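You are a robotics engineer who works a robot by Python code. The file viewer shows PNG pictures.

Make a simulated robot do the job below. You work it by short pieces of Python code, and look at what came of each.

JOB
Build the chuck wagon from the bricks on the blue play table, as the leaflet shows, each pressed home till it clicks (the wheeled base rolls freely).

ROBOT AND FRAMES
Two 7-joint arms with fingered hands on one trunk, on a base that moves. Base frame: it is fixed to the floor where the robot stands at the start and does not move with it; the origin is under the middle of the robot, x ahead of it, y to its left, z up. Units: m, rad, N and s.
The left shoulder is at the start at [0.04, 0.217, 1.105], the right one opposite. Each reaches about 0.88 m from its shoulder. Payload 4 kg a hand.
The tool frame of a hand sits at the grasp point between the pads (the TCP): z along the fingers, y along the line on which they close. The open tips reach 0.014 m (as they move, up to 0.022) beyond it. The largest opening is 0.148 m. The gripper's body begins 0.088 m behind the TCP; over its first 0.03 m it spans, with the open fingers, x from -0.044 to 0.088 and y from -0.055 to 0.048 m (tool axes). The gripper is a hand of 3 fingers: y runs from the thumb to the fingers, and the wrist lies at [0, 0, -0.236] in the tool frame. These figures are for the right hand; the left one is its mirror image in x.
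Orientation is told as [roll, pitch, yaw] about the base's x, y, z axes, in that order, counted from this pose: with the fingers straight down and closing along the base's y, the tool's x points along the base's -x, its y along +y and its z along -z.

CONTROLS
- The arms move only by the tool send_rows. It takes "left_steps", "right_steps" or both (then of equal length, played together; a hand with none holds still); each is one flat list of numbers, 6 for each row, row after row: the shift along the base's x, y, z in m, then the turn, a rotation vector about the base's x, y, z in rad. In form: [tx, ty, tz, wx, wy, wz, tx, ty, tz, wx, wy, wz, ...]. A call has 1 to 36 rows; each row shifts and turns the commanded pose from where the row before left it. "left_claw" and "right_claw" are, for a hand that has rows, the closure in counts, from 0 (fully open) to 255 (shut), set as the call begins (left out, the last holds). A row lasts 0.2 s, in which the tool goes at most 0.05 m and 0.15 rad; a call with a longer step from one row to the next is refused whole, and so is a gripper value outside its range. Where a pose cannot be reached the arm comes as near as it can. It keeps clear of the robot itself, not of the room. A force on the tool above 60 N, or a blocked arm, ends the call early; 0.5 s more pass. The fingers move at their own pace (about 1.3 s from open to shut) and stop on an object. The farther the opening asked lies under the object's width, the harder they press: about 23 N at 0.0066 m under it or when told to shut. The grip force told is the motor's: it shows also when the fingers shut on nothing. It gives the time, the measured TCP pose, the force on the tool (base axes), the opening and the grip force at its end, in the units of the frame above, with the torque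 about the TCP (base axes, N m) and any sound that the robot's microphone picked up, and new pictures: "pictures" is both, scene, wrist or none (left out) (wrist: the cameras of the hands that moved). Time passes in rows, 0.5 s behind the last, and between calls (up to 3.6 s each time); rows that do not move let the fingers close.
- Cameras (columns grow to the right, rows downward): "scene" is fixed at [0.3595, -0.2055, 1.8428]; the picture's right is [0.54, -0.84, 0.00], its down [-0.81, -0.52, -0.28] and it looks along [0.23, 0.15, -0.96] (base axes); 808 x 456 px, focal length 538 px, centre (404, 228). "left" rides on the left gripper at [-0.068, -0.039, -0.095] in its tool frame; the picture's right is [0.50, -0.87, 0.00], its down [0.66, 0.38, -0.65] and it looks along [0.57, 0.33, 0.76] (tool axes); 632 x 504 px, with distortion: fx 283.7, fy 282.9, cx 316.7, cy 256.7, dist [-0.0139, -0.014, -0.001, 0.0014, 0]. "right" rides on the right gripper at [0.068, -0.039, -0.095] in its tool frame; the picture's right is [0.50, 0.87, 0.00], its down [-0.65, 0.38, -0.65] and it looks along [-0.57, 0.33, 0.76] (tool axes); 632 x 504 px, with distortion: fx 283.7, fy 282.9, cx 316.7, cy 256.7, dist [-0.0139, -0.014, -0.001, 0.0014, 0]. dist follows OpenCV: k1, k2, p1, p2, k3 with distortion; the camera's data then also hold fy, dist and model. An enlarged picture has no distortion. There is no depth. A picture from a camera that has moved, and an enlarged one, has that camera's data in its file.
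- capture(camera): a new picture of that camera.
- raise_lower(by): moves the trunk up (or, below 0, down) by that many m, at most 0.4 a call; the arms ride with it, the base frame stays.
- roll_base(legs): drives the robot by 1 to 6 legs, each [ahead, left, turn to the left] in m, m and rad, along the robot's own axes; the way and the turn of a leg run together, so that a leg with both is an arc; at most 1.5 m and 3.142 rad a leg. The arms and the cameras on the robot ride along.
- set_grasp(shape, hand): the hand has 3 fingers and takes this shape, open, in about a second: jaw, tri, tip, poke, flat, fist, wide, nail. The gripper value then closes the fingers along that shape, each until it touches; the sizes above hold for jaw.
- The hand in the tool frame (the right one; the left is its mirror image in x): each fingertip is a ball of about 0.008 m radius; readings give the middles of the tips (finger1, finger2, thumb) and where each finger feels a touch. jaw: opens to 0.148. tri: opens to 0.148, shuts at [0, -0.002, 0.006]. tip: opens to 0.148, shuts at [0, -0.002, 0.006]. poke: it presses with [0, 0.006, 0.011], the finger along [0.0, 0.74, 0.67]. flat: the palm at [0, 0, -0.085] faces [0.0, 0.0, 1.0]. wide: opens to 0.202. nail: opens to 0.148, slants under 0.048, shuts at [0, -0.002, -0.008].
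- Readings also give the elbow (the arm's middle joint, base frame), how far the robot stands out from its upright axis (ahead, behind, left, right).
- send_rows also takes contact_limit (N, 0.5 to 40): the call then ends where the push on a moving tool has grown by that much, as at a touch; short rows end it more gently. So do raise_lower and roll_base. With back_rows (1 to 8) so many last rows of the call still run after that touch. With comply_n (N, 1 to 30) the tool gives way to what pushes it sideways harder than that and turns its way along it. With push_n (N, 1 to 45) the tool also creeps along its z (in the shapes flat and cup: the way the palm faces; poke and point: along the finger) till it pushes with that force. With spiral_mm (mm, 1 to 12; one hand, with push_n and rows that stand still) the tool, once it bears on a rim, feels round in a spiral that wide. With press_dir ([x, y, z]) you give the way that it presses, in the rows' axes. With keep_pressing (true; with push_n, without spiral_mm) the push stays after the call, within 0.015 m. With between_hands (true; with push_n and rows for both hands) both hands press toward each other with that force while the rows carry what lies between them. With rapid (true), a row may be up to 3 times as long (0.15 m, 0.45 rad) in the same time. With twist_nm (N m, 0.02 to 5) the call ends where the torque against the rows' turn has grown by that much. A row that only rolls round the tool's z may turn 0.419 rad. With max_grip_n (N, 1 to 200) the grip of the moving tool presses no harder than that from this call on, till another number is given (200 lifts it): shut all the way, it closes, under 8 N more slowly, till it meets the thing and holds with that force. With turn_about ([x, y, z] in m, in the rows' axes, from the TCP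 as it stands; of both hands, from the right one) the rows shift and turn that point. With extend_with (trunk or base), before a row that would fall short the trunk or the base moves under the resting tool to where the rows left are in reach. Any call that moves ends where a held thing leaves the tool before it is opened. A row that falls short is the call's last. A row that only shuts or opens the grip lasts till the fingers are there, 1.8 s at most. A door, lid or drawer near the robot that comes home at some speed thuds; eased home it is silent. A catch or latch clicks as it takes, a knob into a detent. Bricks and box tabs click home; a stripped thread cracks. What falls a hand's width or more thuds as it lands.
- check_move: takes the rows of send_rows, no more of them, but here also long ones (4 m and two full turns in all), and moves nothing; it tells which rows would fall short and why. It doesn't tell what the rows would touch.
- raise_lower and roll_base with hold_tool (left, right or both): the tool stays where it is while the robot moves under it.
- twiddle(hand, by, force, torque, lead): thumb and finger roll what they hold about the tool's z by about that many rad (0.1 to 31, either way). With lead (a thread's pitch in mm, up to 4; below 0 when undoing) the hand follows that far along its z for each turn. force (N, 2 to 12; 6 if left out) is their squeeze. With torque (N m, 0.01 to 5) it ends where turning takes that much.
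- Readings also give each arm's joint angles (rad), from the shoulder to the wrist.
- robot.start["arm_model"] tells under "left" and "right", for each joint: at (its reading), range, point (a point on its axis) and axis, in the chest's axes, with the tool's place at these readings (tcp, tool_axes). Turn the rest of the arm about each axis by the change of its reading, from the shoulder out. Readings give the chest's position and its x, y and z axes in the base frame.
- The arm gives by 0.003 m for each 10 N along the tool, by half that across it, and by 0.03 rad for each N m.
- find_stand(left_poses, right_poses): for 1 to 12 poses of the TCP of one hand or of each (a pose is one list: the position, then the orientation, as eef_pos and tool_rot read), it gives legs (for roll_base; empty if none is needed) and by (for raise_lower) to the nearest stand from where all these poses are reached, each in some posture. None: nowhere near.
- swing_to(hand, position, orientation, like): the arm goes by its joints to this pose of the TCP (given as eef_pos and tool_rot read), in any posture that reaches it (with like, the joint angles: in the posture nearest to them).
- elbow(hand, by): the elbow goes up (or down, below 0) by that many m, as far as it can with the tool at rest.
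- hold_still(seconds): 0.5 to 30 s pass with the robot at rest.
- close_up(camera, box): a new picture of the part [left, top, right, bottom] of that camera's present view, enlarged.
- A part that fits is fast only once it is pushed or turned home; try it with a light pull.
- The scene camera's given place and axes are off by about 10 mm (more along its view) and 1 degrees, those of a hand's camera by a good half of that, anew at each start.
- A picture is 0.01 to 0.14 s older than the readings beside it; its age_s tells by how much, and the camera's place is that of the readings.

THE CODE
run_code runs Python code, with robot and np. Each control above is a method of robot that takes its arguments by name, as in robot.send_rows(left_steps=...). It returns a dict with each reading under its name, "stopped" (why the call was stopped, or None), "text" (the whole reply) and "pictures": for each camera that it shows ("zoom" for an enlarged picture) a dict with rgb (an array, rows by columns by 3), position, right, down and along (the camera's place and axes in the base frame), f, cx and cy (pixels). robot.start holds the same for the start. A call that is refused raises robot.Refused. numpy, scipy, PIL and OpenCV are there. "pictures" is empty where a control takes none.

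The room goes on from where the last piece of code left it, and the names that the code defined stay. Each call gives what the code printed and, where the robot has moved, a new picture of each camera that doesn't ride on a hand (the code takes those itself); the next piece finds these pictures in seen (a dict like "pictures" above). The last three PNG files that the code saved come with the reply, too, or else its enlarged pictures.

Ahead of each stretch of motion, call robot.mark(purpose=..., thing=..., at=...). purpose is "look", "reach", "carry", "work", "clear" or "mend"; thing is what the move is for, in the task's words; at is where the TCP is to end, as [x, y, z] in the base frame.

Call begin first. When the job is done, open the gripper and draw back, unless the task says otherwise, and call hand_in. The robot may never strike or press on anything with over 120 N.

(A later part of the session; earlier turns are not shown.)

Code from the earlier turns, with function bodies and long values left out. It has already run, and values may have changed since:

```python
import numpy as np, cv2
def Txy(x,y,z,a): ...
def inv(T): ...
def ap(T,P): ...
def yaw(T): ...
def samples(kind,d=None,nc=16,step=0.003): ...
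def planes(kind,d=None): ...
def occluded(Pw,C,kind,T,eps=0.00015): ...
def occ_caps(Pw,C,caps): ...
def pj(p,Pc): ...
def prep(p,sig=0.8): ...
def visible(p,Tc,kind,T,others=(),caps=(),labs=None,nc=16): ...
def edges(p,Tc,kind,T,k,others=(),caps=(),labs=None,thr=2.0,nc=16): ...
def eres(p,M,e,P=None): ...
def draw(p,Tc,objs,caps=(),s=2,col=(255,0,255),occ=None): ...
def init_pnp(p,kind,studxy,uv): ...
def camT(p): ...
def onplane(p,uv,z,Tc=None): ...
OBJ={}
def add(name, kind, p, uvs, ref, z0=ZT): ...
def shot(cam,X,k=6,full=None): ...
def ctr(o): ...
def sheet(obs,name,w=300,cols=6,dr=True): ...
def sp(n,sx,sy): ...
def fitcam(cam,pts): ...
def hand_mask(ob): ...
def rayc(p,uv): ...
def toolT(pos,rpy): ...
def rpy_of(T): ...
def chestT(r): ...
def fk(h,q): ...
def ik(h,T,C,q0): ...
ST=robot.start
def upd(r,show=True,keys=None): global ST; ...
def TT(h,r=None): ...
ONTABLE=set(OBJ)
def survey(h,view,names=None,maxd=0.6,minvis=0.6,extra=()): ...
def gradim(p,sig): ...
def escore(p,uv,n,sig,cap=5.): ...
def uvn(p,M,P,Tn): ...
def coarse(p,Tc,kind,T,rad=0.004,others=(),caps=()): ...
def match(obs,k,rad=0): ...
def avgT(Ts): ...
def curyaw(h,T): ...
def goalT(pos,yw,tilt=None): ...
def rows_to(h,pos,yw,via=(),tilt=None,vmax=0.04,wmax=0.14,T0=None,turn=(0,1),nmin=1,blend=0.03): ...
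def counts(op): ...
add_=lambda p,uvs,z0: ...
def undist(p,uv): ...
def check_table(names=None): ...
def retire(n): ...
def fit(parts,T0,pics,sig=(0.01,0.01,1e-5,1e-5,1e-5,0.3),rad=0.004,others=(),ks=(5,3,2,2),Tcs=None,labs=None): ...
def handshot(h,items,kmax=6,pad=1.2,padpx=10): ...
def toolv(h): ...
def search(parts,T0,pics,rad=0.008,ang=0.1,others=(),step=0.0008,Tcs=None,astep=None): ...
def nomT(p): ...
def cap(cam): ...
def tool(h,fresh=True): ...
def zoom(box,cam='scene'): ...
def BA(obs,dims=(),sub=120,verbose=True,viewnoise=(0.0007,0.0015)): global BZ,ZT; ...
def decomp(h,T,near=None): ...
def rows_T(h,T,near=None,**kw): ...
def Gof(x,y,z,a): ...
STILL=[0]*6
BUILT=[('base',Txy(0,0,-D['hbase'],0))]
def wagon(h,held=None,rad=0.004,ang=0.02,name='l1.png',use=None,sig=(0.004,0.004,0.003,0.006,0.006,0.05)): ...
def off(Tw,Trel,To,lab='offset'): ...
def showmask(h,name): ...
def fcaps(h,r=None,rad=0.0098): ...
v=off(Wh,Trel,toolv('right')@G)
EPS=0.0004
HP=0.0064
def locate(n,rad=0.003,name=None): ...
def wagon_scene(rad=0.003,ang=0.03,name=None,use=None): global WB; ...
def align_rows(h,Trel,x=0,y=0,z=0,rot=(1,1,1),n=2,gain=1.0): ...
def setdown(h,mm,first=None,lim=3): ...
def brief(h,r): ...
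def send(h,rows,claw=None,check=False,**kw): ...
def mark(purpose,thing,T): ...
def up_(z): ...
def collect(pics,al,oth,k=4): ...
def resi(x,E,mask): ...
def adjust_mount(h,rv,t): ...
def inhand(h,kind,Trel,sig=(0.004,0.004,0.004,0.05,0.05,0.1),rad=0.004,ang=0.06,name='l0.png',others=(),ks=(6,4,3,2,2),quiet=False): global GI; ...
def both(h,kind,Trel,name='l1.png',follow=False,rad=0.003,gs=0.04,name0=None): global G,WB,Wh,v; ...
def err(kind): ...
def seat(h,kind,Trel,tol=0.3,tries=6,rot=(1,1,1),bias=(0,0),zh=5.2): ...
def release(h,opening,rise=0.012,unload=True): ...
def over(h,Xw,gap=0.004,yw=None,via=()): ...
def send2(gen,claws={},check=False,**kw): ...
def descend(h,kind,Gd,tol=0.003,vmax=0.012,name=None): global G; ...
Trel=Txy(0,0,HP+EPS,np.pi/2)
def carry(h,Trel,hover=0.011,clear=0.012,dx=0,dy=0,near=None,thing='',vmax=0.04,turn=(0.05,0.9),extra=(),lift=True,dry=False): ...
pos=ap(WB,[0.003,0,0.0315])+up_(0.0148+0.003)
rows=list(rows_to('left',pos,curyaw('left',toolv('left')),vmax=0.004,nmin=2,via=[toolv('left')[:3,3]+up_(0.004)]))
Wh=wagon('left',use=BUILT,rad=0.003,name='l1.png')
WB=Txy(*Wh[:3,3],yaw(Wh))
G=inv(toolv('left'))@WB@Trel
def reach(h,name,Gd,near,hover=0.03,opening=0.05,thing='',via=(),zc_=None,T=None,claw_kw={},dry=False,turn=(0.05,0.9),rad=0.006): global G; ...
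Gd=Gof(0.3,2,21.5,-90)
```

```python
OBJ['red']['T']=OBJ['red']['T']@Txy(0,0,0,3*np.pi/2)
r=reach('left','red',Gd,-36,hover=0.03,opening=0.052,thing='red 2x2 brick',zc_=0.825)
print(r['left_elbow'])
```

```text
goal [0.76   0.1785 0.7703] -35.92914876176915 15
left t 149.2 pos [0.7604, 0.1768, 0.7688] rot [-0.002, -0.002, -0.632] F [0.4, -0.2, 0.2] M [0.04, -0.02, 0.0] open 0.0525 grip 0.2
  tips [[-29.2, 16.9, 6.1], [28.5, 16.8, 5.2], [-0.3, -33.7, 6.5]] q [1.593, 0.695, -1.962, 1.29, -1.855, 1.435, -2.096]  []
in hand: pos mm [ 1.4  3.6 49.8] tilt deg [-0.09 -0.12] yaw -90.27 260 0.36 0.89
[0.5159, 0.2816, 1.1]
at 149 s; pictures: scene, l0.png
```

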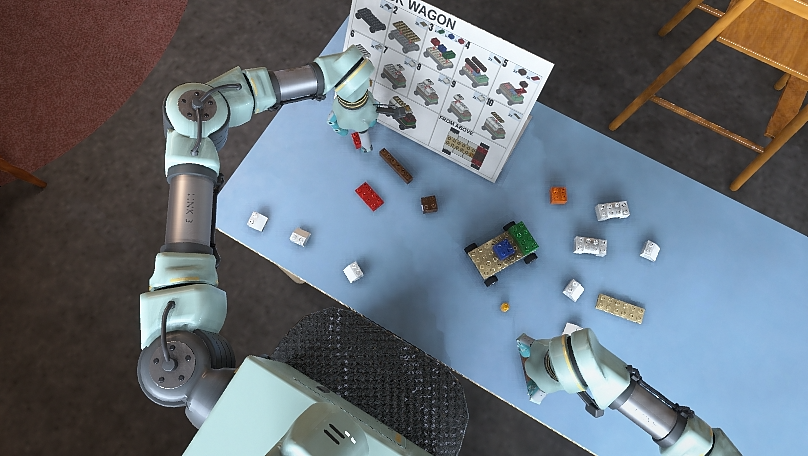

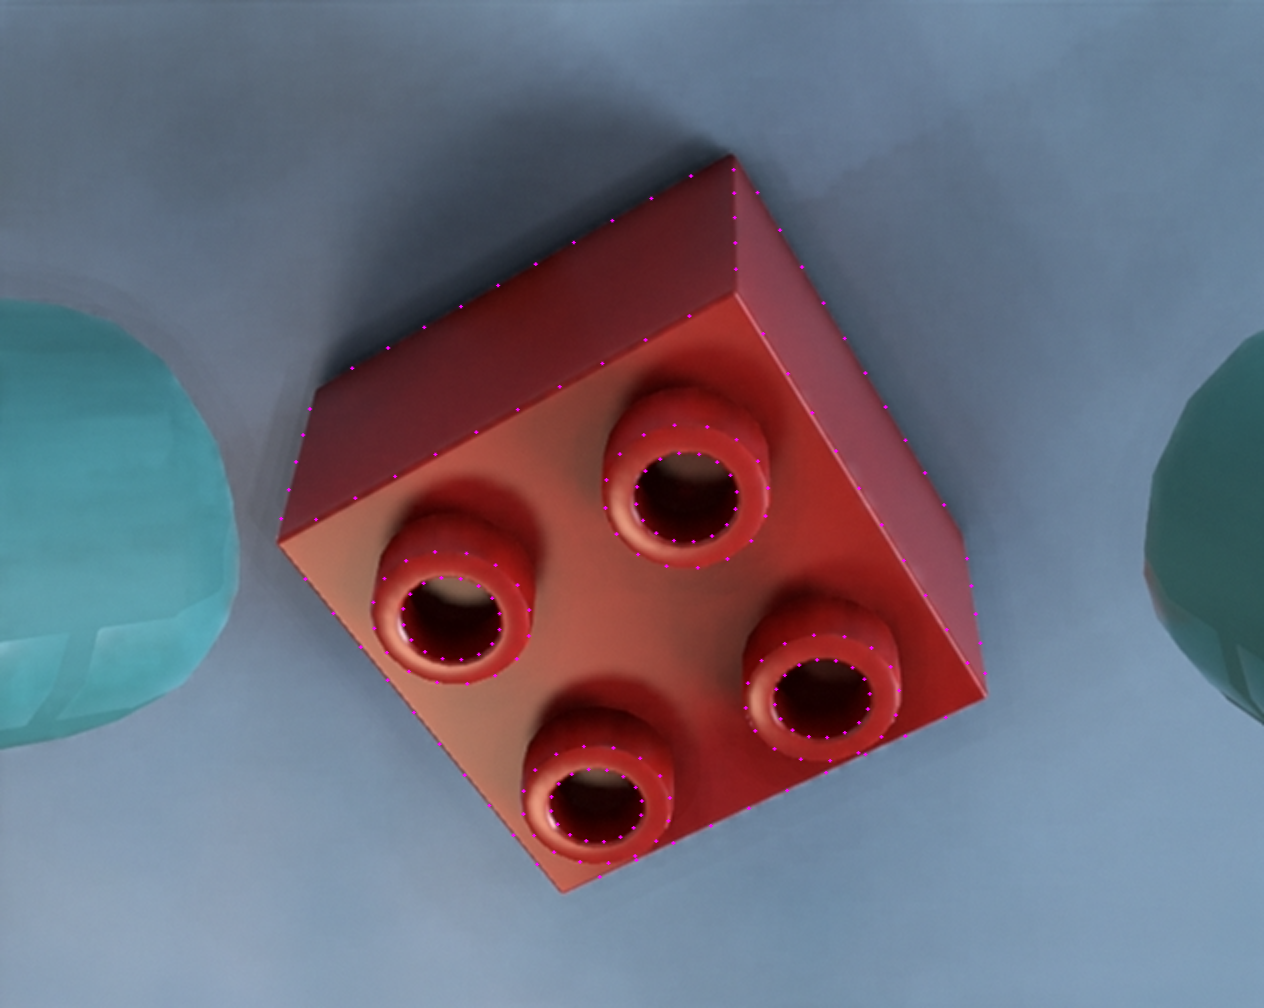

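```python
Gd=Gof(0.0,2,21.5,-90)
descend('left','b22',Gd)
r=send('left',[STILL],claw=counts(0.021),max_grip_n=14)
G=inhand('left','b22',G,rad=0.004)
```

```text
left t 150.2 pos [0.7625, 0.1788, 0.7421] rot [0.0, 0.007, -0.625] F [-0.8, -0.3, 0.3] M [0.01, 0.01, 0.02] open 0.0525 grip 0.0
  tips [[-29.2, 16.9, 6.1], [28.5, 16.8, 5.2], [-0.3, -33.7, 6.5]] q [1.538, 0.675, -1.96, 1.246, -1.861, 1.395, -2.087]  []
in hand: pos mm [ 0.3  2.3 22.2] tilt deg [ 0.46 -0.02] yaw -89.79 259 0.33 0.89
left t 151.4 pos [0.7624, 0.1792, 0.7421] rot [0.002, 0.007, -0.625] F [-0.4, -0.7, 0.2] M [-0.02, -0.03, 0.03] open 0.0349 grip 13.9
  tips [[-20.8, 10.1, 5.8], [21.5, 9.9, 4.4], [0.0, -19.7, 3.8]] q [1.538, 0.675, -1.96, 1.246, -1.861, 1.395, -2.087]  ['left_touch: [[-0.0163, 0.0099, 0.0048], [0.0166, 0.0101, 0.0052], [0.0003, -0.015, 0.004]]']
in hand: pos mm [-0.  -0.2 19.9] tilt deg [0.08 0.83] yaw -89.98 232 0.35 0.88
at 151 s; pictures: scene, l0.png
```

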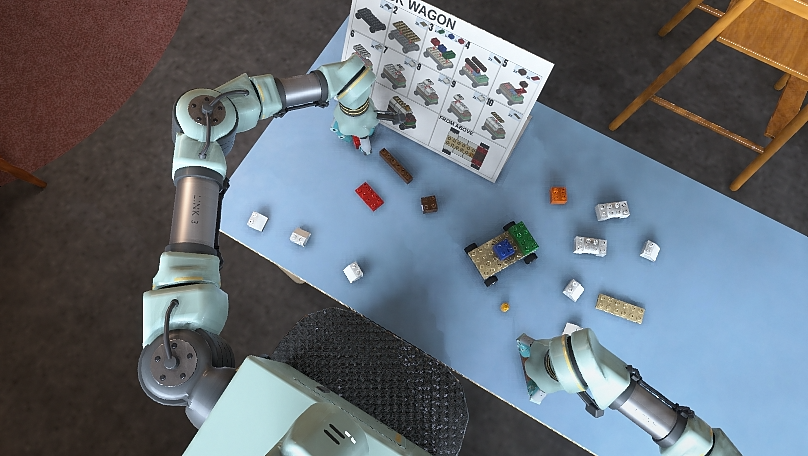

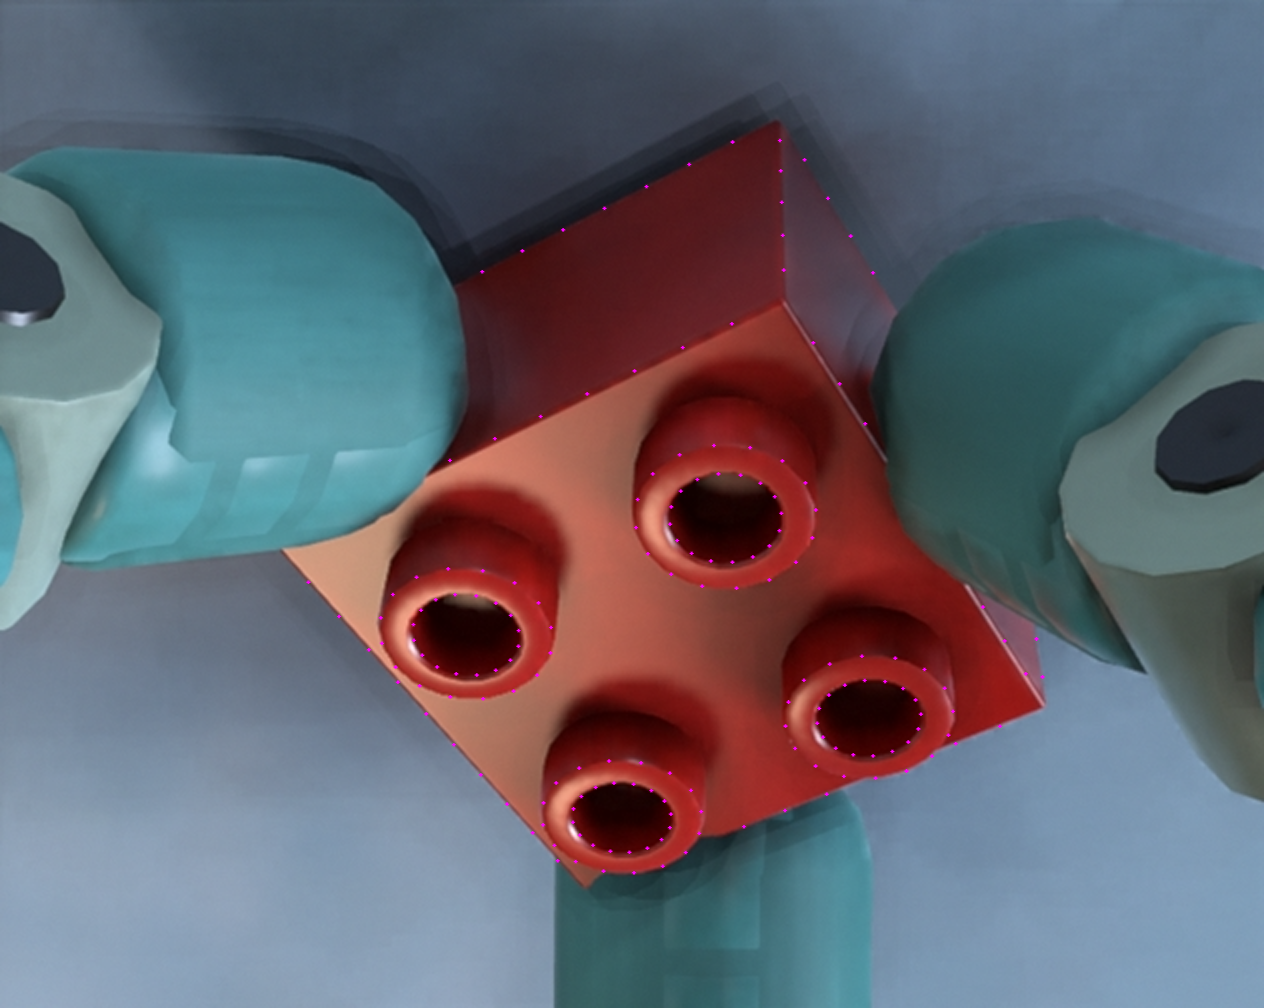

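```python
wagon_scene(rad=0.004)
Trel=Txy(-0.048,0,HP+EPS,np.pi)
r=carry('left',Trel,hover=0.010,near=np.radians(-117),thing='red 2x2 brick',clear=0.008)
both('left','b22',Trel,rad=0.004)
```

```text
wagon(scene) [ 0.7034 -0.2212  0.7505] -27.16 moved [ 2.6 -1.9 -0.6] score 0.66 0.22 0.94
goal (array([ 0.6606, -0.1993,  0.7871]), np.float64(-2.044498562487444), array([-0.0054, -0.0135, -0.    ])) 15
left t 155.6 pos [0.6626, -0.2017, 0.7855] rot [0.01, -0.004, -2.046] F [0.8, 0.2, 0.4] M [-0.03, -0.01, 0.02] open 0.0354 grip 14.0
  tips [[-21.2, 10.8, 5.3], [20.9, 10.5, 5.1], [0.0, -19.7, 3.8]] q [1.651, 0.038, -1.932, 1.566, -1.901, 1.422, -2.573]  ['left_touch: [[-0.0165, 0.0106, 0.0049], [0.0168, 0.0114, 0.0053], [0.0001, -0.0139, 0.004]]']
in hand: pos mm [-0.2  0.4 19.6] tilt deg [0.21 1.57] yaw -90.14 238 0.36 0.92
wagon moved (own axes) mm [0.1519 1.8721 0.2791] rot deg [ 0.0089 -0.0749 -0.1023] {'n': 686, 'med': 0.35, 'inl': 0.91, 'sd': array([0.0695, 0.0407, 0.0638, 1.6841, 1.0432, 0.7039])}
offset mm [-1.66  3.32  8.73] deg [ 0.49 -1.04  0.2 ]
at 156 s; pictures: scene, l1.png
```

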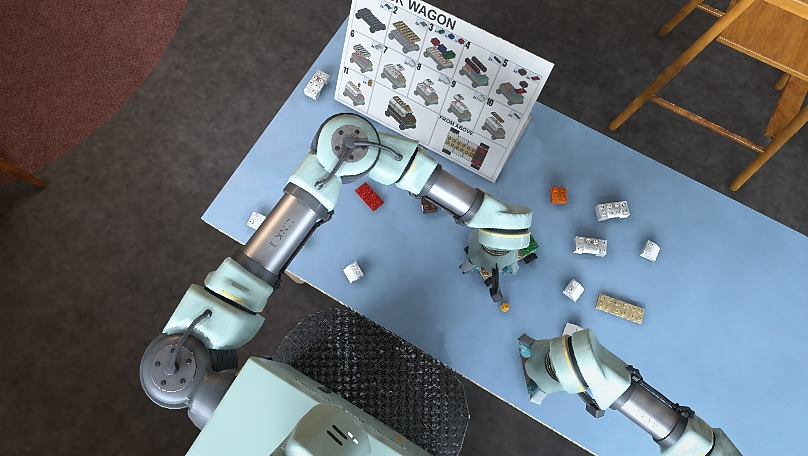

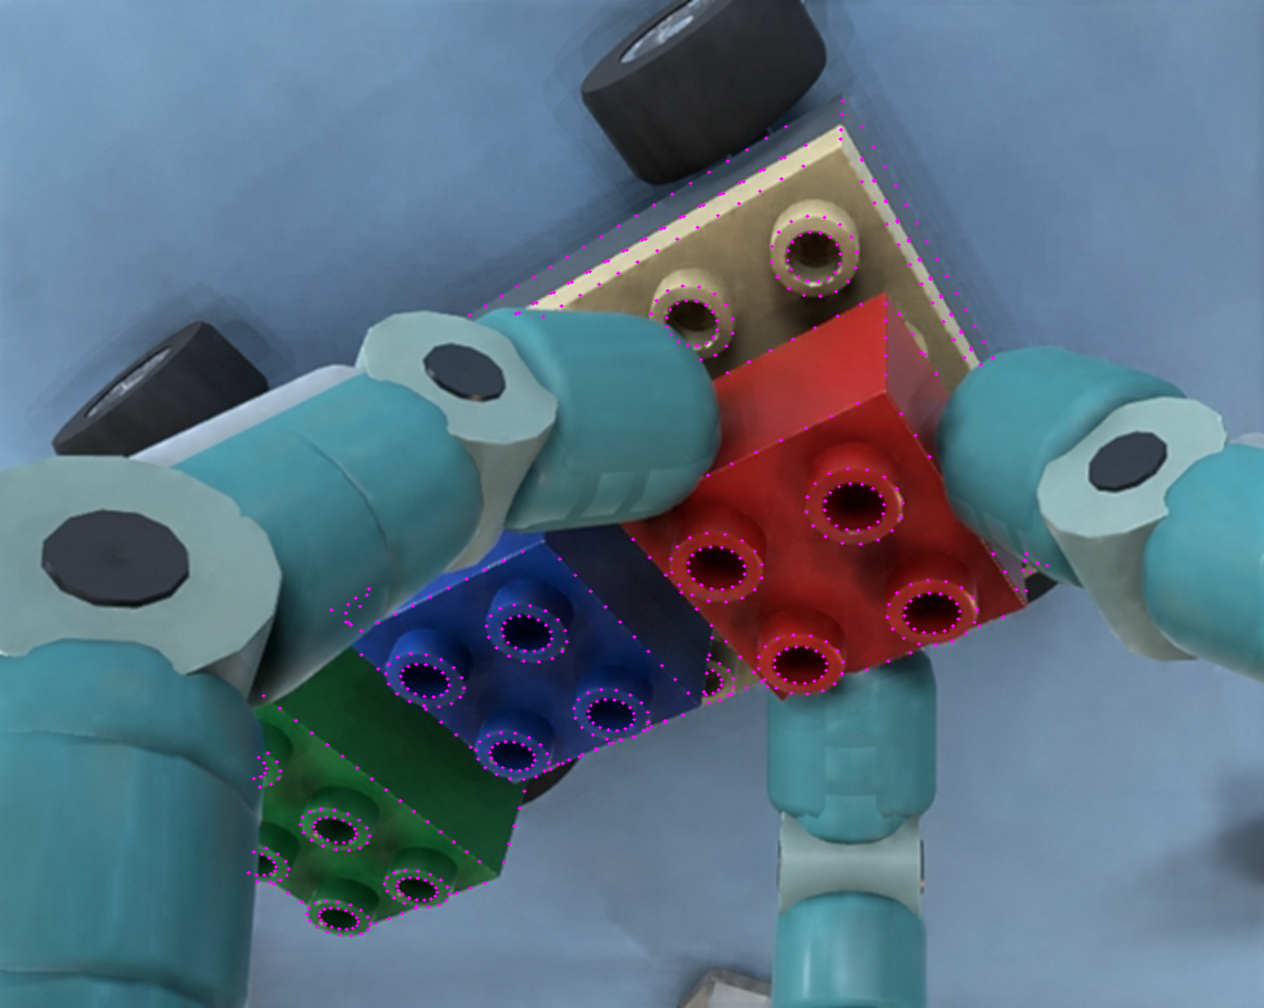

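```python
def seat(h,kind,Trel,tol=0.45,tries=5,rot=(1,1,1),zh=5.4,lim=4,rad=0.002):
    for i in range(tries):
        if v[2]<3.8 and err(kind)<0.6: print('ENGAGED');return True
        if v[2]>zh+1.5: r=send(h,align_rows(h,Trel,0,0,zh,rot=rot,n=2))
        elif err(kind)>tol: r=send(h,align_rows(h,Trel,0,0,max(4.8,min(v[2]-0.5,zh)),rot=(0,0,0.8*rot[2]),n=1,gain=0.85))
        else: r=send(h,align_rows(h,Trel,0,0,2.6,rot=(0,0,0),n=3,gain=0.5),contact_limit=lim)
        both(h,kind,Trel,rad=rad)
    return v[2]<3.8 and err(kind)<0.6
print(seat('left','b22',Trel,tries=4))
```

```text
left t 156.3 pos [0.6611, -0.1968, 0.7839] rot [0.027, 0.005, -2.056] F [-0.2, -0.6, -0.9] M [0.0, 0.01, -0.01] open 0.0354 grip 14.1
  tips [[-21.2, 10.8, 5.3], [20.9, 10.5, 5.1], [0.0, -19.7, 3.8]] q [1.653, 0.049, -1.943, 1.595, -1.927, 1.408, -2.548]  ['left_touch: [[-0.0156, 0.0109, 0.0053], [0.016, 0.0114, 0.0045], [-0.0001, -0.0142, 0.0036]]']
in hand: pos mm [-0.2  0.4 19.6] tilt deg [0.14 1.65] yaw -90.13 237 0.37 0.91
wagon moved (own axes) mm [-0.9051  0.2594  0.3747] rot deg [-0.0886  0.0109  0.0217] {'n': 637, 'med': 0.36, 'inl': 0.92, 'sd': array([0.0708, 0.0423, 0.0626, 1.7824, 1.0475, 0.7441])}
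offset mm [ 0.71 -0.51  5.67] deg [-0.17 -0.12 -0.36]
left t 156.9 pos [0.6612, -0.1981, 0.7828] rot [0.033, 0.002, -2.045] F [0.5, 0.0, 0.2] M [-0.02, -0.05, -0.03] open 0.0354 grip 15.0
  tips [[-21.2, 10.8, 5.3], [20.9, 10.5, 5.1], [0.0, -19.7, 3.8]] q [1.649, 0.051, -1.941, 1.597, -1.932, 1.403, -2.534]  ['left_touch: [[-0.0163, 0.0113, 0.0051], [0.0162, 0.0118, 0.0053], [0.0001, -0.0142, 0.0042]]']
in hand: pos mm [-0.2  0.4 19.6] tilt deg [0.12 1.64] yaw -90.15 238 0.38 0.92
wagon moved (own axes) mm [ 0.5373  0.2497 -0.4974] rot deg [-0.0423  0.0298  0.0283] {'n': 642, 'med': 0.33, 'inl': 0.91, 'sd': array([0.068 , 0.0419, 0.0604, 1.739 , 1.0227, 0.7339])}
offset mm [-0.32  0.32  5.33] deg [-0.06  0.24  0.21]
left t 157.8 pos [0.6616, -0.1965, 0.7817] rot [0.033, 0.002, -2.045] F [-0.4, -0.5, 3.0] M [0.04, 0.04, 0.05] open 0.0344 grip 14.0
  tips [[-21.0, 11.9, 4.8], [20.9, 10.5, 5.1], [0.2, -18.8, 4.5]] q [1.648, 0.051, -1.943, 1.595, -1.932, 1.401, -2.536]  ['left_touch: [[-0.0158, 0.0121, 0.005], [0.0151, 0.011, 0.0052], [-0.0004, -0.0144, 0.0032]]']
in hand: pos mm [-0.3  0.6 19.5] tilt deg [0.13 2.66] yaw -90.16 239 0.36 0.9
wagon moved (own axes) mm [-0.8453  0.4702  0.4261] rot deg [-0.0853  0.0272  0.0407] {'n': 645, 'med': 0.36, 'inl': 0.9, 'sd': array([0.0686, 0.0423, 0.0604, 1.7552, 0.9972, 0.7521])}
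offset mm [-1.08  0.12  4.39] deg [ 0.   -0.76  0.18]
left t 158.4 pos [0.661, -0.1972, 0.7817] rot [0.033, 0.002, -2.045] F [0.0, -0.3, 3.6] M [-0.04, 0.02, 0.0] open 0.0344 grip 14.2
  tips [[-21.0, 11.9, 4.8], [20.9, 10.5, 5.1], [0.2, -18.8, 4.5]] q [1.648, 0.052, -1.943, 1.599, -1.934, 1.4, -2.532]  ['left_touch: [[-0.0162, 0.0129, 0.005], [0.0143, 0.011, 0.0043], [0.0001, -0.0135, 0.0041]]']
in hand: pos mm [-0.3  0.7 19.4] tilt deg [0.13 2.66] yaw -90.17 241 0.35 0.91
wagon moved (own axes) mm [-0.6229 -0.178  -0.4227] rot deg [-0.0008  0.028  -0.0233] {'n': 648, 'med': 0.34, 'inl': 0.9, 'sd': array([0.0678, 0.0425, 0.0599, 1.7761, 1.0168, 0.7319])}
offset mm [-1.06  0.13  4.43] deg [ 0.03 -0.74  0.21]
False
at 159 s; pictures: scene, l1.png
```

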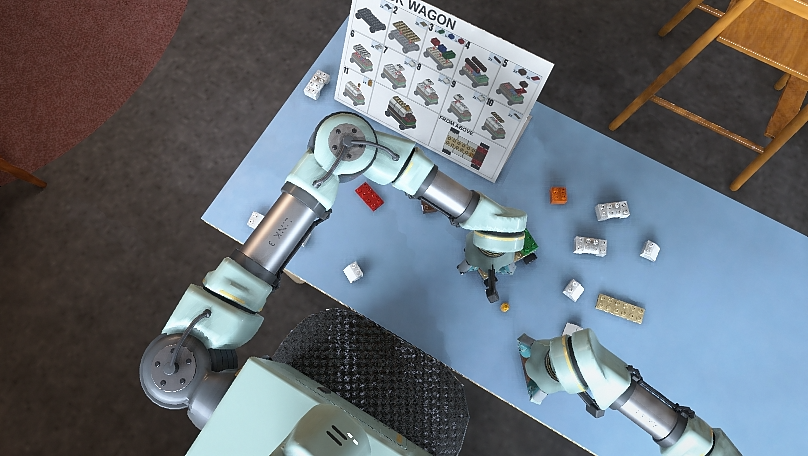

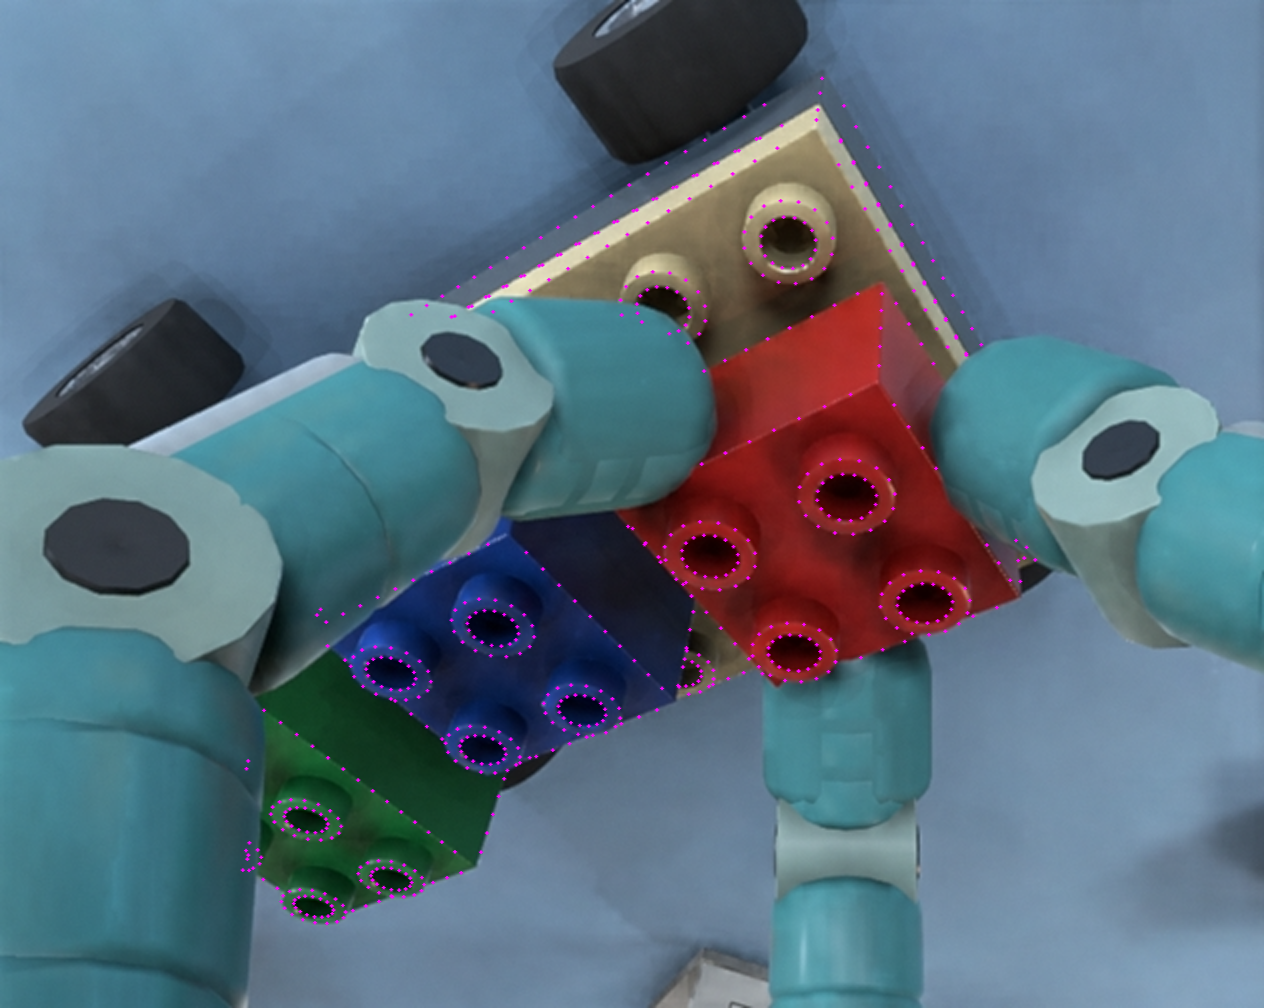

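```python
def Fz(h): return ST[h+'_wrist_force'][2]
def seat(h,kind,Trel,tol=0.42,tries=5,rot=(1,1,1),zh=5.3,lim=4,rad=0.002,zt=3.8):
    for i in range(tries):
        if v[2]<zt and err(kind)<0.6: print('ENGAGED');return True
        if v[2]>zh+1.5: r=send(h,align_rows(h,Trel,0,0,zh,rot=rot,n=2))
        elif Fz(h)>1.3 and err(kind)>tol:
            a=align_rows(h,Trel,0,0,v[2],rot=(0,0,0.8*rot[2]),n=1,gain=0.9)
            r=send(h,[[0,0,0.00045*Fz(h)+0.0009,0,0,0],STILL]+a)
        elif err(kind)>tol: r=send(h,align_rows(h,Trel,0,0,max(4.8,min(v[2]-0.5,zh)),rot=(0,0,0.8*rot[2]),n=1,gain=0.8))
        else: r=send(h,align_rows(h,Trel,0,0,2.8,rot=(0,0,0),n=3,gain=0.3),contact_limit=lim)
        both(h,kind,Trel,rad=rad)
    return v[2]<zt and err(kind)<0.6
print(Fz('left'))
print(seat('left','b22',Trel,tries=3))
```

```text
3.6
left t 159.5 pos [0.6587, -0.1967, 0.7823] rot [0.033, 0.002, -2.045] F [-0.4, -0.3, -0.4] M [0.01, 0.0, 0.02] open 0.0344 grip 14.6
  tips [[-21.0, 11.9, 4.8], [20.9, 10.5, 5.1], [0.2, -18.8, 4.5]] q [1.651, 0.056, -1.943, 1.607, -1.934, 1.401, -2.529]  ['left_touch: [[-0.0154, 0.012, 0.0054], [0.0159, 0.0108, 0.0054], [0.0003, -0.0139, 0.0033]]']
in hand: pos mm [-0.2  0.9 19.7] tilt deg [-0.04  1.77] yaw -90.23 239 0.35 0.93
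wagon moved (own axes) mm [-0.989  -0.6153 -0.3283] rot deg [-0.0398 -0.0339  0.0458] {'n': 642, 'med': 0.35, 'inl': 0.91, 'sd': array([0.0689, 0.0415, 0.0606, 1.7314, 1.0381, 0.7399])}
offset mm [-0.29 -0.73  5.06] deg [-0.16  0.1   0.25]
left t 159.9 pos [0.6584, -0.1971, 0.7821] rot [0.034, 0.001, -2.051] F [0.0, 0.4, 0.1] M [-0.01, 0.03, 0.0] open 0.0344 grip 14.1
  tips [[-21.0, 11.9, 4.8], [20.9, 10.5, 5.1], [0.2, -18.8, 4.5]] q [1.651, 0.054, -1.943, 1.606, -1.932, 1.401, -2.538]  ['left_touch: [[-0.0161, 0.012, 0.0052], [0.0161, 0.0109, 0.0061], [-0.0006, -0.0143, 0.0039]]']
in hand: pos mm [-0.2  0.8 19.7] tilt deg [-0.03  1.79] yaw -90.23 239 0.39 0.91
wagon moved (own axes) mm [ 0.4041 -1.0476  0.0761] rot deg [-0.0671 -0.0282 -0.1144] {'n': 643, 'med': 0.35, 'inl': 0.91, 'sd': array([0.0689, 0.0413, 0.0606, 1.7381, 1.0236, 0.7316])}
offset mm [-0.15 -0.42  4.99] deg [-0.17  0.06 -0.13]
left t 160.1 pos [0.6583, -0.1972, 0.782] rot [0.031, 0.003, -2.053] F [-0.2, 0.1, 0.0] M [0.01, 0.02, 0.01] open 0.0344 grip 14.4
  tips [[-21.0, 11.9, 4.8], [20.9, 10.5, 5.1], [0.2, -18.8, 4.5]] q [1.651, 0.054, -1.943, 1.606, -1.932, 1.401, -2.538]  ['left_touch: [[-0.0166, 0.0119, 0.0042], [0.0163, 0.0111, 0.0047], [0.0001, -0.0141, 0.0041]]']
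in hand: pos mm [-0.2  0.9 19.7] tilt deg [-0.04  1.78] yaw -90.23 239 0.34 0.91
wagon moved (own axes) mm [-0.0171  0.2226 -0.0046] rot deg [-0.0081  0.0526  0.0522] {'n': 648, 'med': 0.36, 'inl': 0.9, 'sd': array([0.0692, 0.0411, 0.0607, 1.7149, 1.0363, 0.7397])}
offset mm [-0.12 -0.2   4.82] deg [-0.17  0.06 -0.26]
False
at 160 s; pictures: scene, l1.png
```

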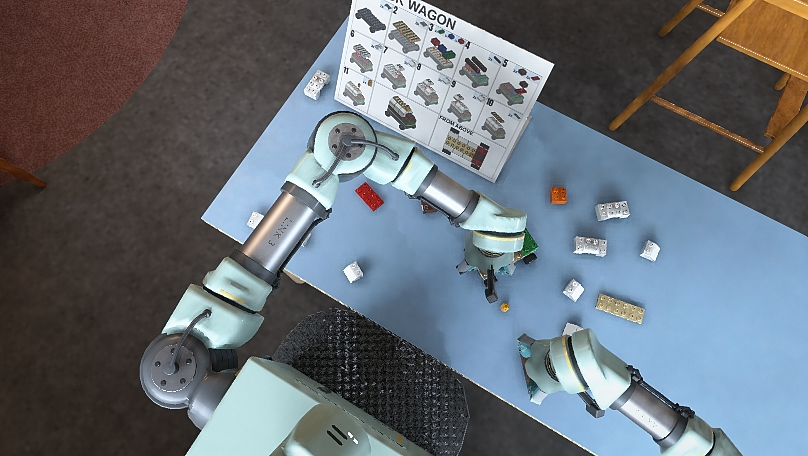

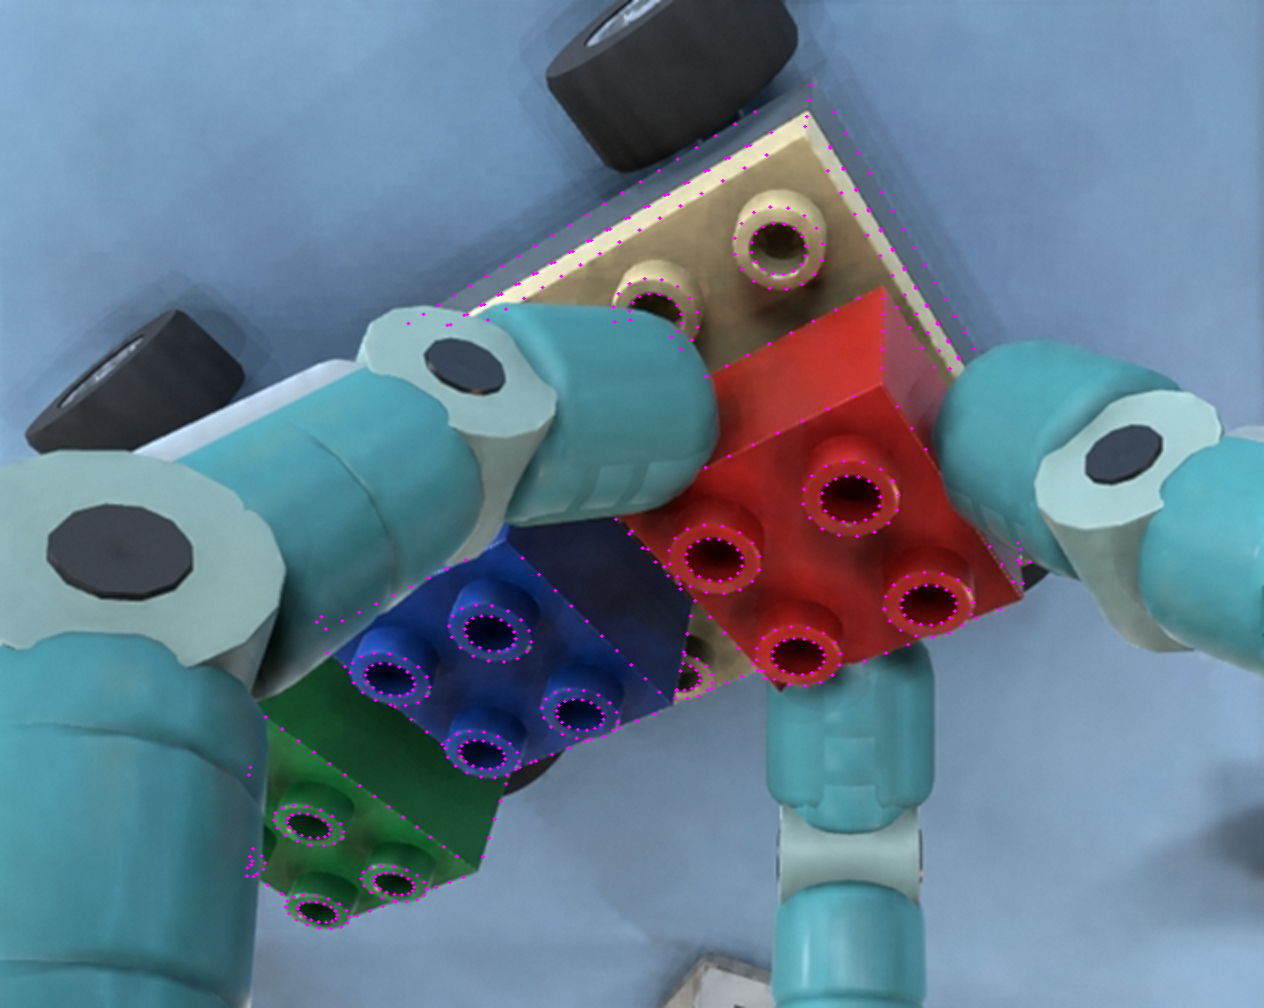

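```python
print(seat('left','b22',Trel,tries=1))
```

```text
left t 161.3 pos [0.6595, -0.1977, 0.7807] rot [0.033, 0.004, -2.052] F [1.5, 0.4, 2.1] M [0.01, -0.01, 0.02] open 0.0347 grip 13.7
  tips [[-21.0, 11.9, 4.8], [20.9, 10.5, 5.1], [0.0, -19.3, 3.7]] q [1.649, 0.052, -1.944, 1.607, -1.936, 1.398, -2.532]  ['left_touch: [[-0.0166, 0.0123, 0.0048], [0.015, 0.0116, 0.005], [0.0003, -0.0143, 0.0037]]']
in hand: pos mm [-0.2  0.8 19.5] tilt deg [-0.07  2.09] yaw -90.4 238 0.37 0.91
wagon moved (own axes) mm [0.537  0.5014 0.3756] rot deg [-0.0178  0.0253  0.149 ] {'n': 642, 'med': 0.34, 'inl': 0.91, 'sd': array([0.0689, 0.0419, 0.0597, 1.7196, 1.0298, 0.7421])}
offset mm [0.16 0.21 3.67] deg [-0.3  -0.21 -0.12]
True
at 161 s; pictures: scene, l1.png
```

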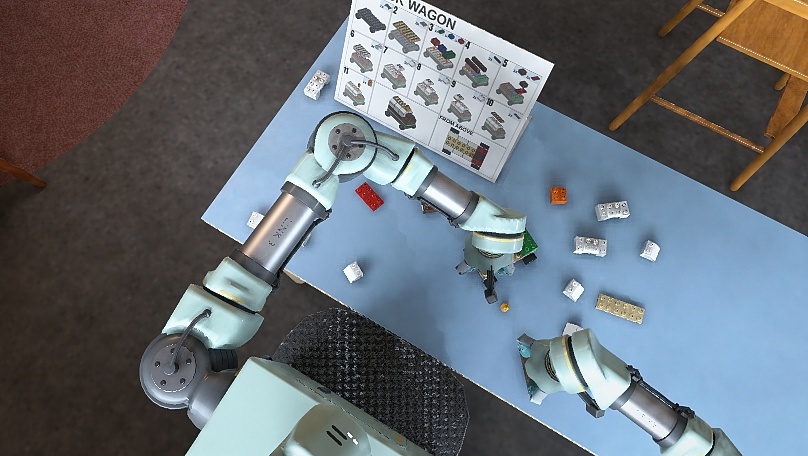

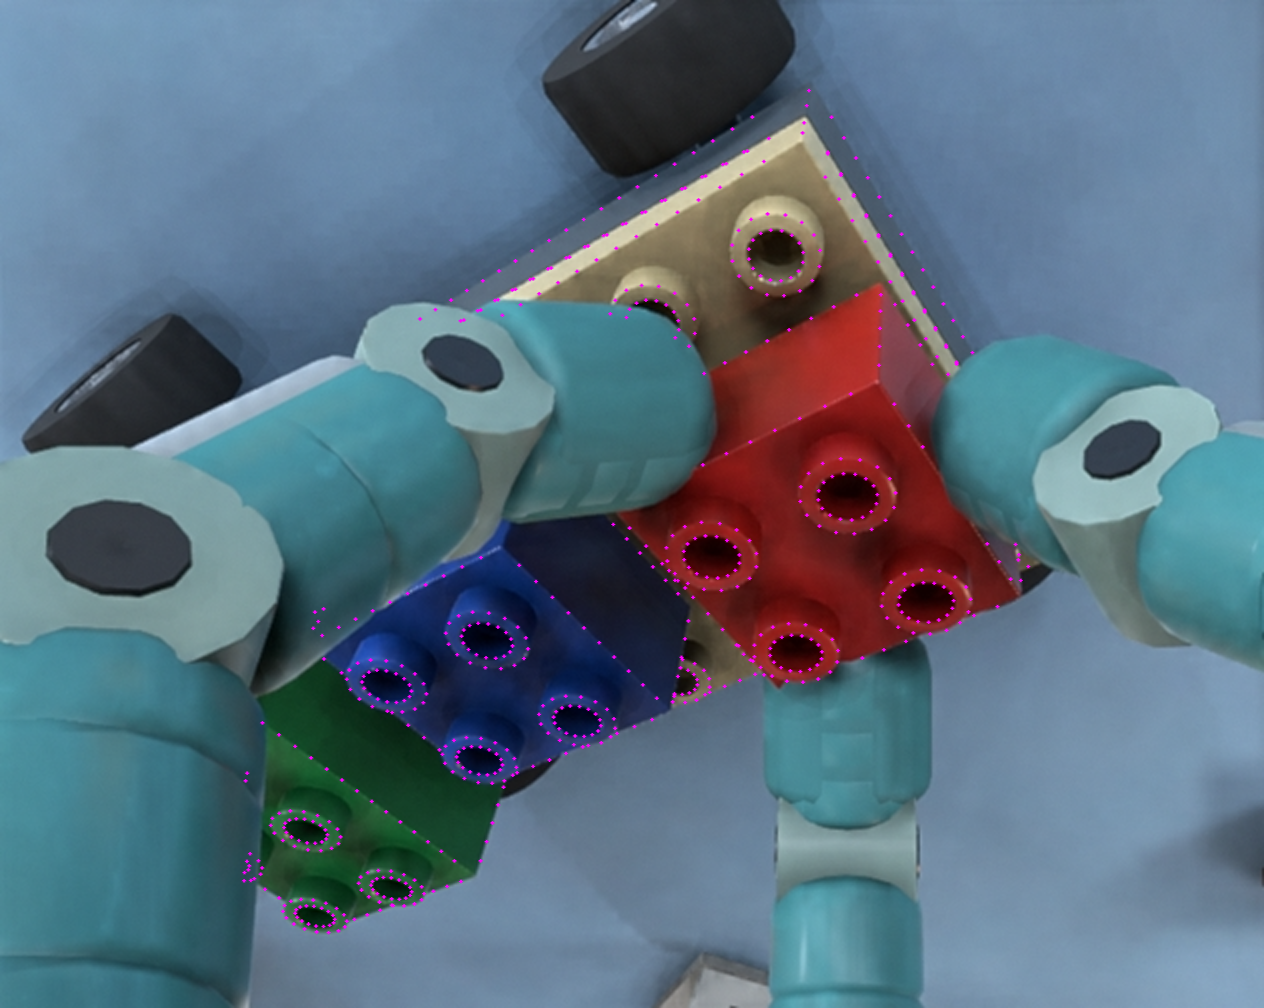

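```python
mark('work','red 2x2 brick',WB@Trel@inv(G))
r=send('left',[STILL]*8,max_grip_n=20,push_n=16,press_dir=[0,0,-1])
both('left','b22',Trel,rad=0.004)
```

```text
left t 163.2 pos [0.6596, -0.1963, 0.7767] rot [0.042, 0.006, -2.055] F [-0.1, 1.4, 15.9] M [-0.02, -0.08, 0.02] open 0.0347 grip 19.8
  tips [[-21.0, 12.0, 4.1], [20.6, 11.3, 4.5], [-0.1, -18.4, 3.1]] q [1.639, 0.049, -1.95, 1.595, -1.944, 1.389, -2.531]  ['left_touch: [[-0.0159, 0.012, 0.0046], [0.0158, 0.012, 0.0041], [-0.0001, -0.0134, 0.0037]]', 'heard: click']
in hand: pos mm [-0.1  1.4 18.1] tilt deg [0.18 2.53] yaw -90.45 239 0.34 0.91
wagon moved (own axes) mm [1.6279 0.3627 0.9866] rot deg [-0.0403 -0.071  -0.059 ] {'n': 641, 'med': 0.38, 'inl': 0.9, 'sd': array([0.0709, 0.0433, 0.0577, 1.7097, 1.0212, 0.7725])}
offset mm [0.13 0.11 0.24] deg [-0.18 -0.31 -0.11]
at 163 s; pictures: scene, l1.png
```

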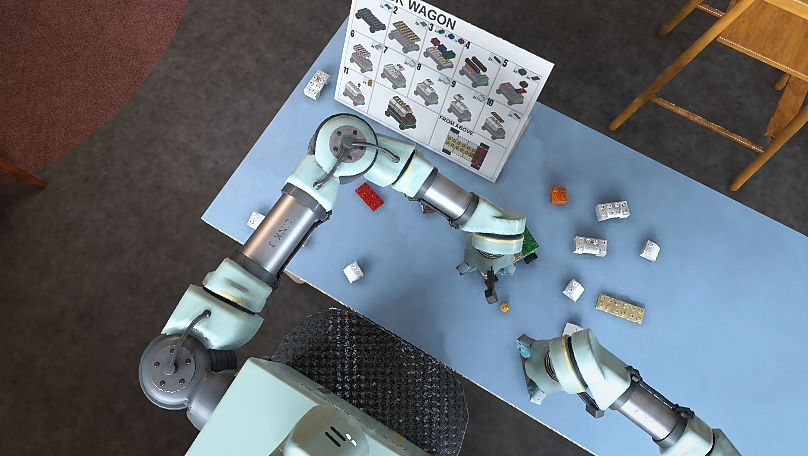

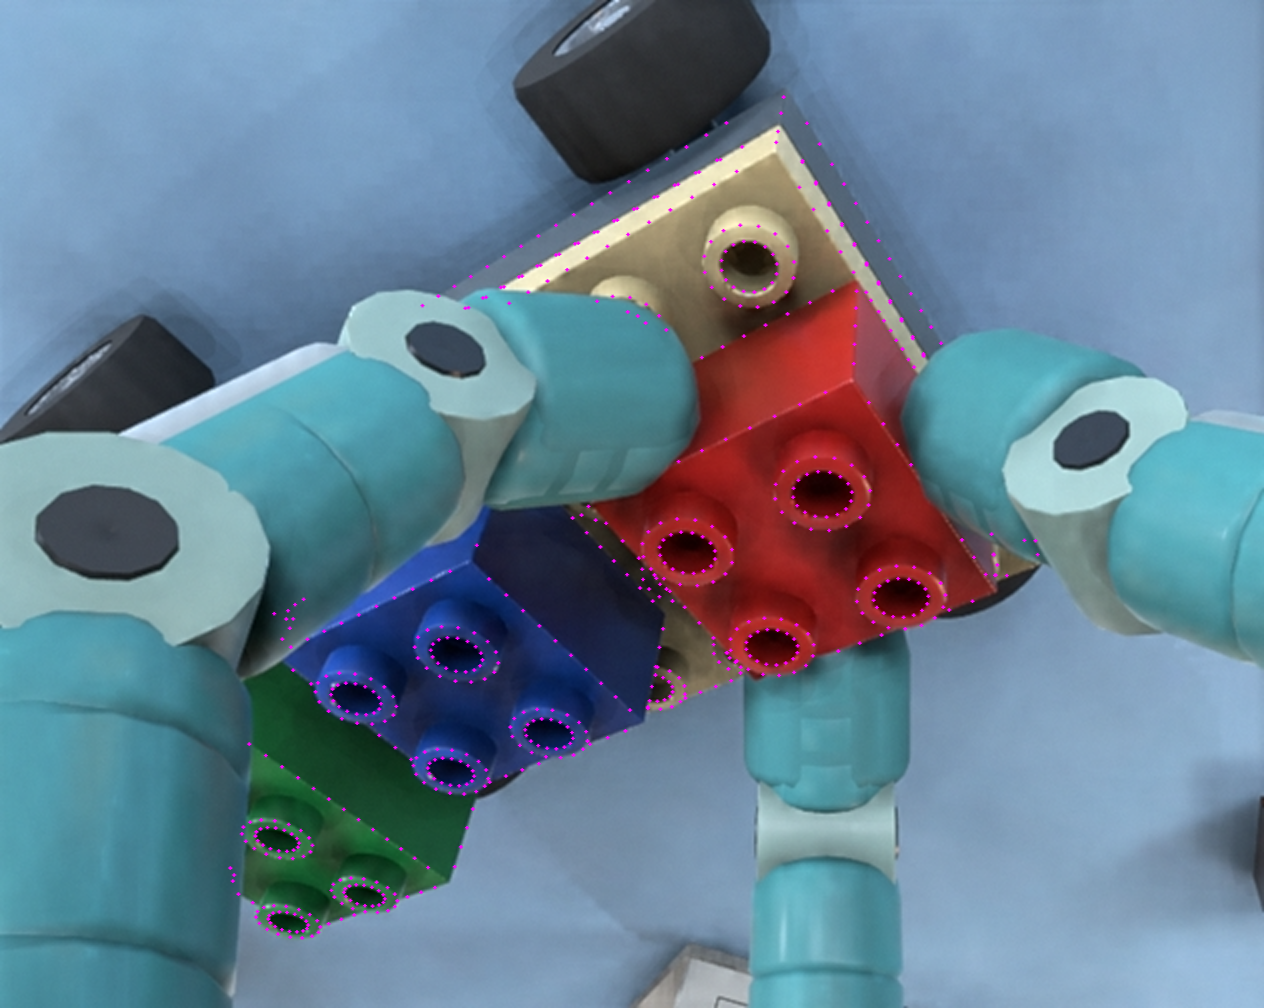

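```python
BUILT.append(('b22',Trel));ONTABLE.discard('red')
def letgo(h,opening,thing,rise=0.018):
    f=Fz(h);mark('clear',thing,toolv(h)[:3,3]+up_(rise))
    if f>4: send(h,[[0,0,0.00040*(f-2)/2,0,0,0]]*2)
    return send(h,[[0,0,0.002,0,0,0],[0,0,0.005,0,0,0],[0,0,rise-0.007,0,0,0]],claw=counts(opening))
r=letgo('left',0.046,'red 2x2 brick')
Wh=wagon('left',rad=0.005);WB=Txy(*Wh[:3,3],yaw(Wh))
for n,h,Gd,near in (('wA','right',Gof(-8,-4.5,24,0),42),('wB','left',Gof(8,-4.5,24,0),75)):
    for k in range(2):
        T=OBJ[n]['T']@Txy(0,0,0,k*np.pi);print(n,k,np.degrees(decomp(h,T@inv(Gd),np.radians(near))[1]))
```

```text
left t 164.1 pos [0.659, -0.1965, 0.7765] rot [0.042, 0.006, -2.053] F [-0.5, -0.5, 6.6] M [0.02, 0.01, 0.01] open 0.0346 grip 20.1
  tips [[-21.0, 12.0, 4.1], [20.6, 11.3, 4.5], [-0.1, -18.4, 3.1]] q [1.642, 0.052, -1.951, 1.607, -1.948, 1.388, -2.522]  ['left_touch: [[-0.0167, 0.0116, 0.0035], [0.0157, 0.0113, 0.0041], [0.0002, -0.0136, 0.0028]]']
left t 165.3 pos [0.6587, -0.1964, 0.7912] rot [0.04, 0.005, -2.055] F [-0.1, 0.0, -0.3] M [-0.03, 0.01, 0.01] open 0.0456 grip 0.1
  tips [[-24.9, 15.2, 5.5], [25.4, 14.1, 5.1], [0.1, -28.2, 5.1]] q [1.672, 0.054, -1.939, 1.62, -1.923, 1.407, -2.531]  []
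wagon moved (own axes) mm [-0.64    0.3229 -0.779 ] rot deg [-0.0003  0.0253 -0.2609] {'n': 1104, 'med': 0.31, 'inl': 0.92, 'sd': array([0.052 , 0.0326, 0.049 , 1.2051, 0.7099, 0.5428])}
wA 0 42.529834417072074
wA 1 -137.47016558292793
wB 0 74.92348042611364
wB 1 254.92348042611366
at 165 s; pictures: scene, l1.png
```

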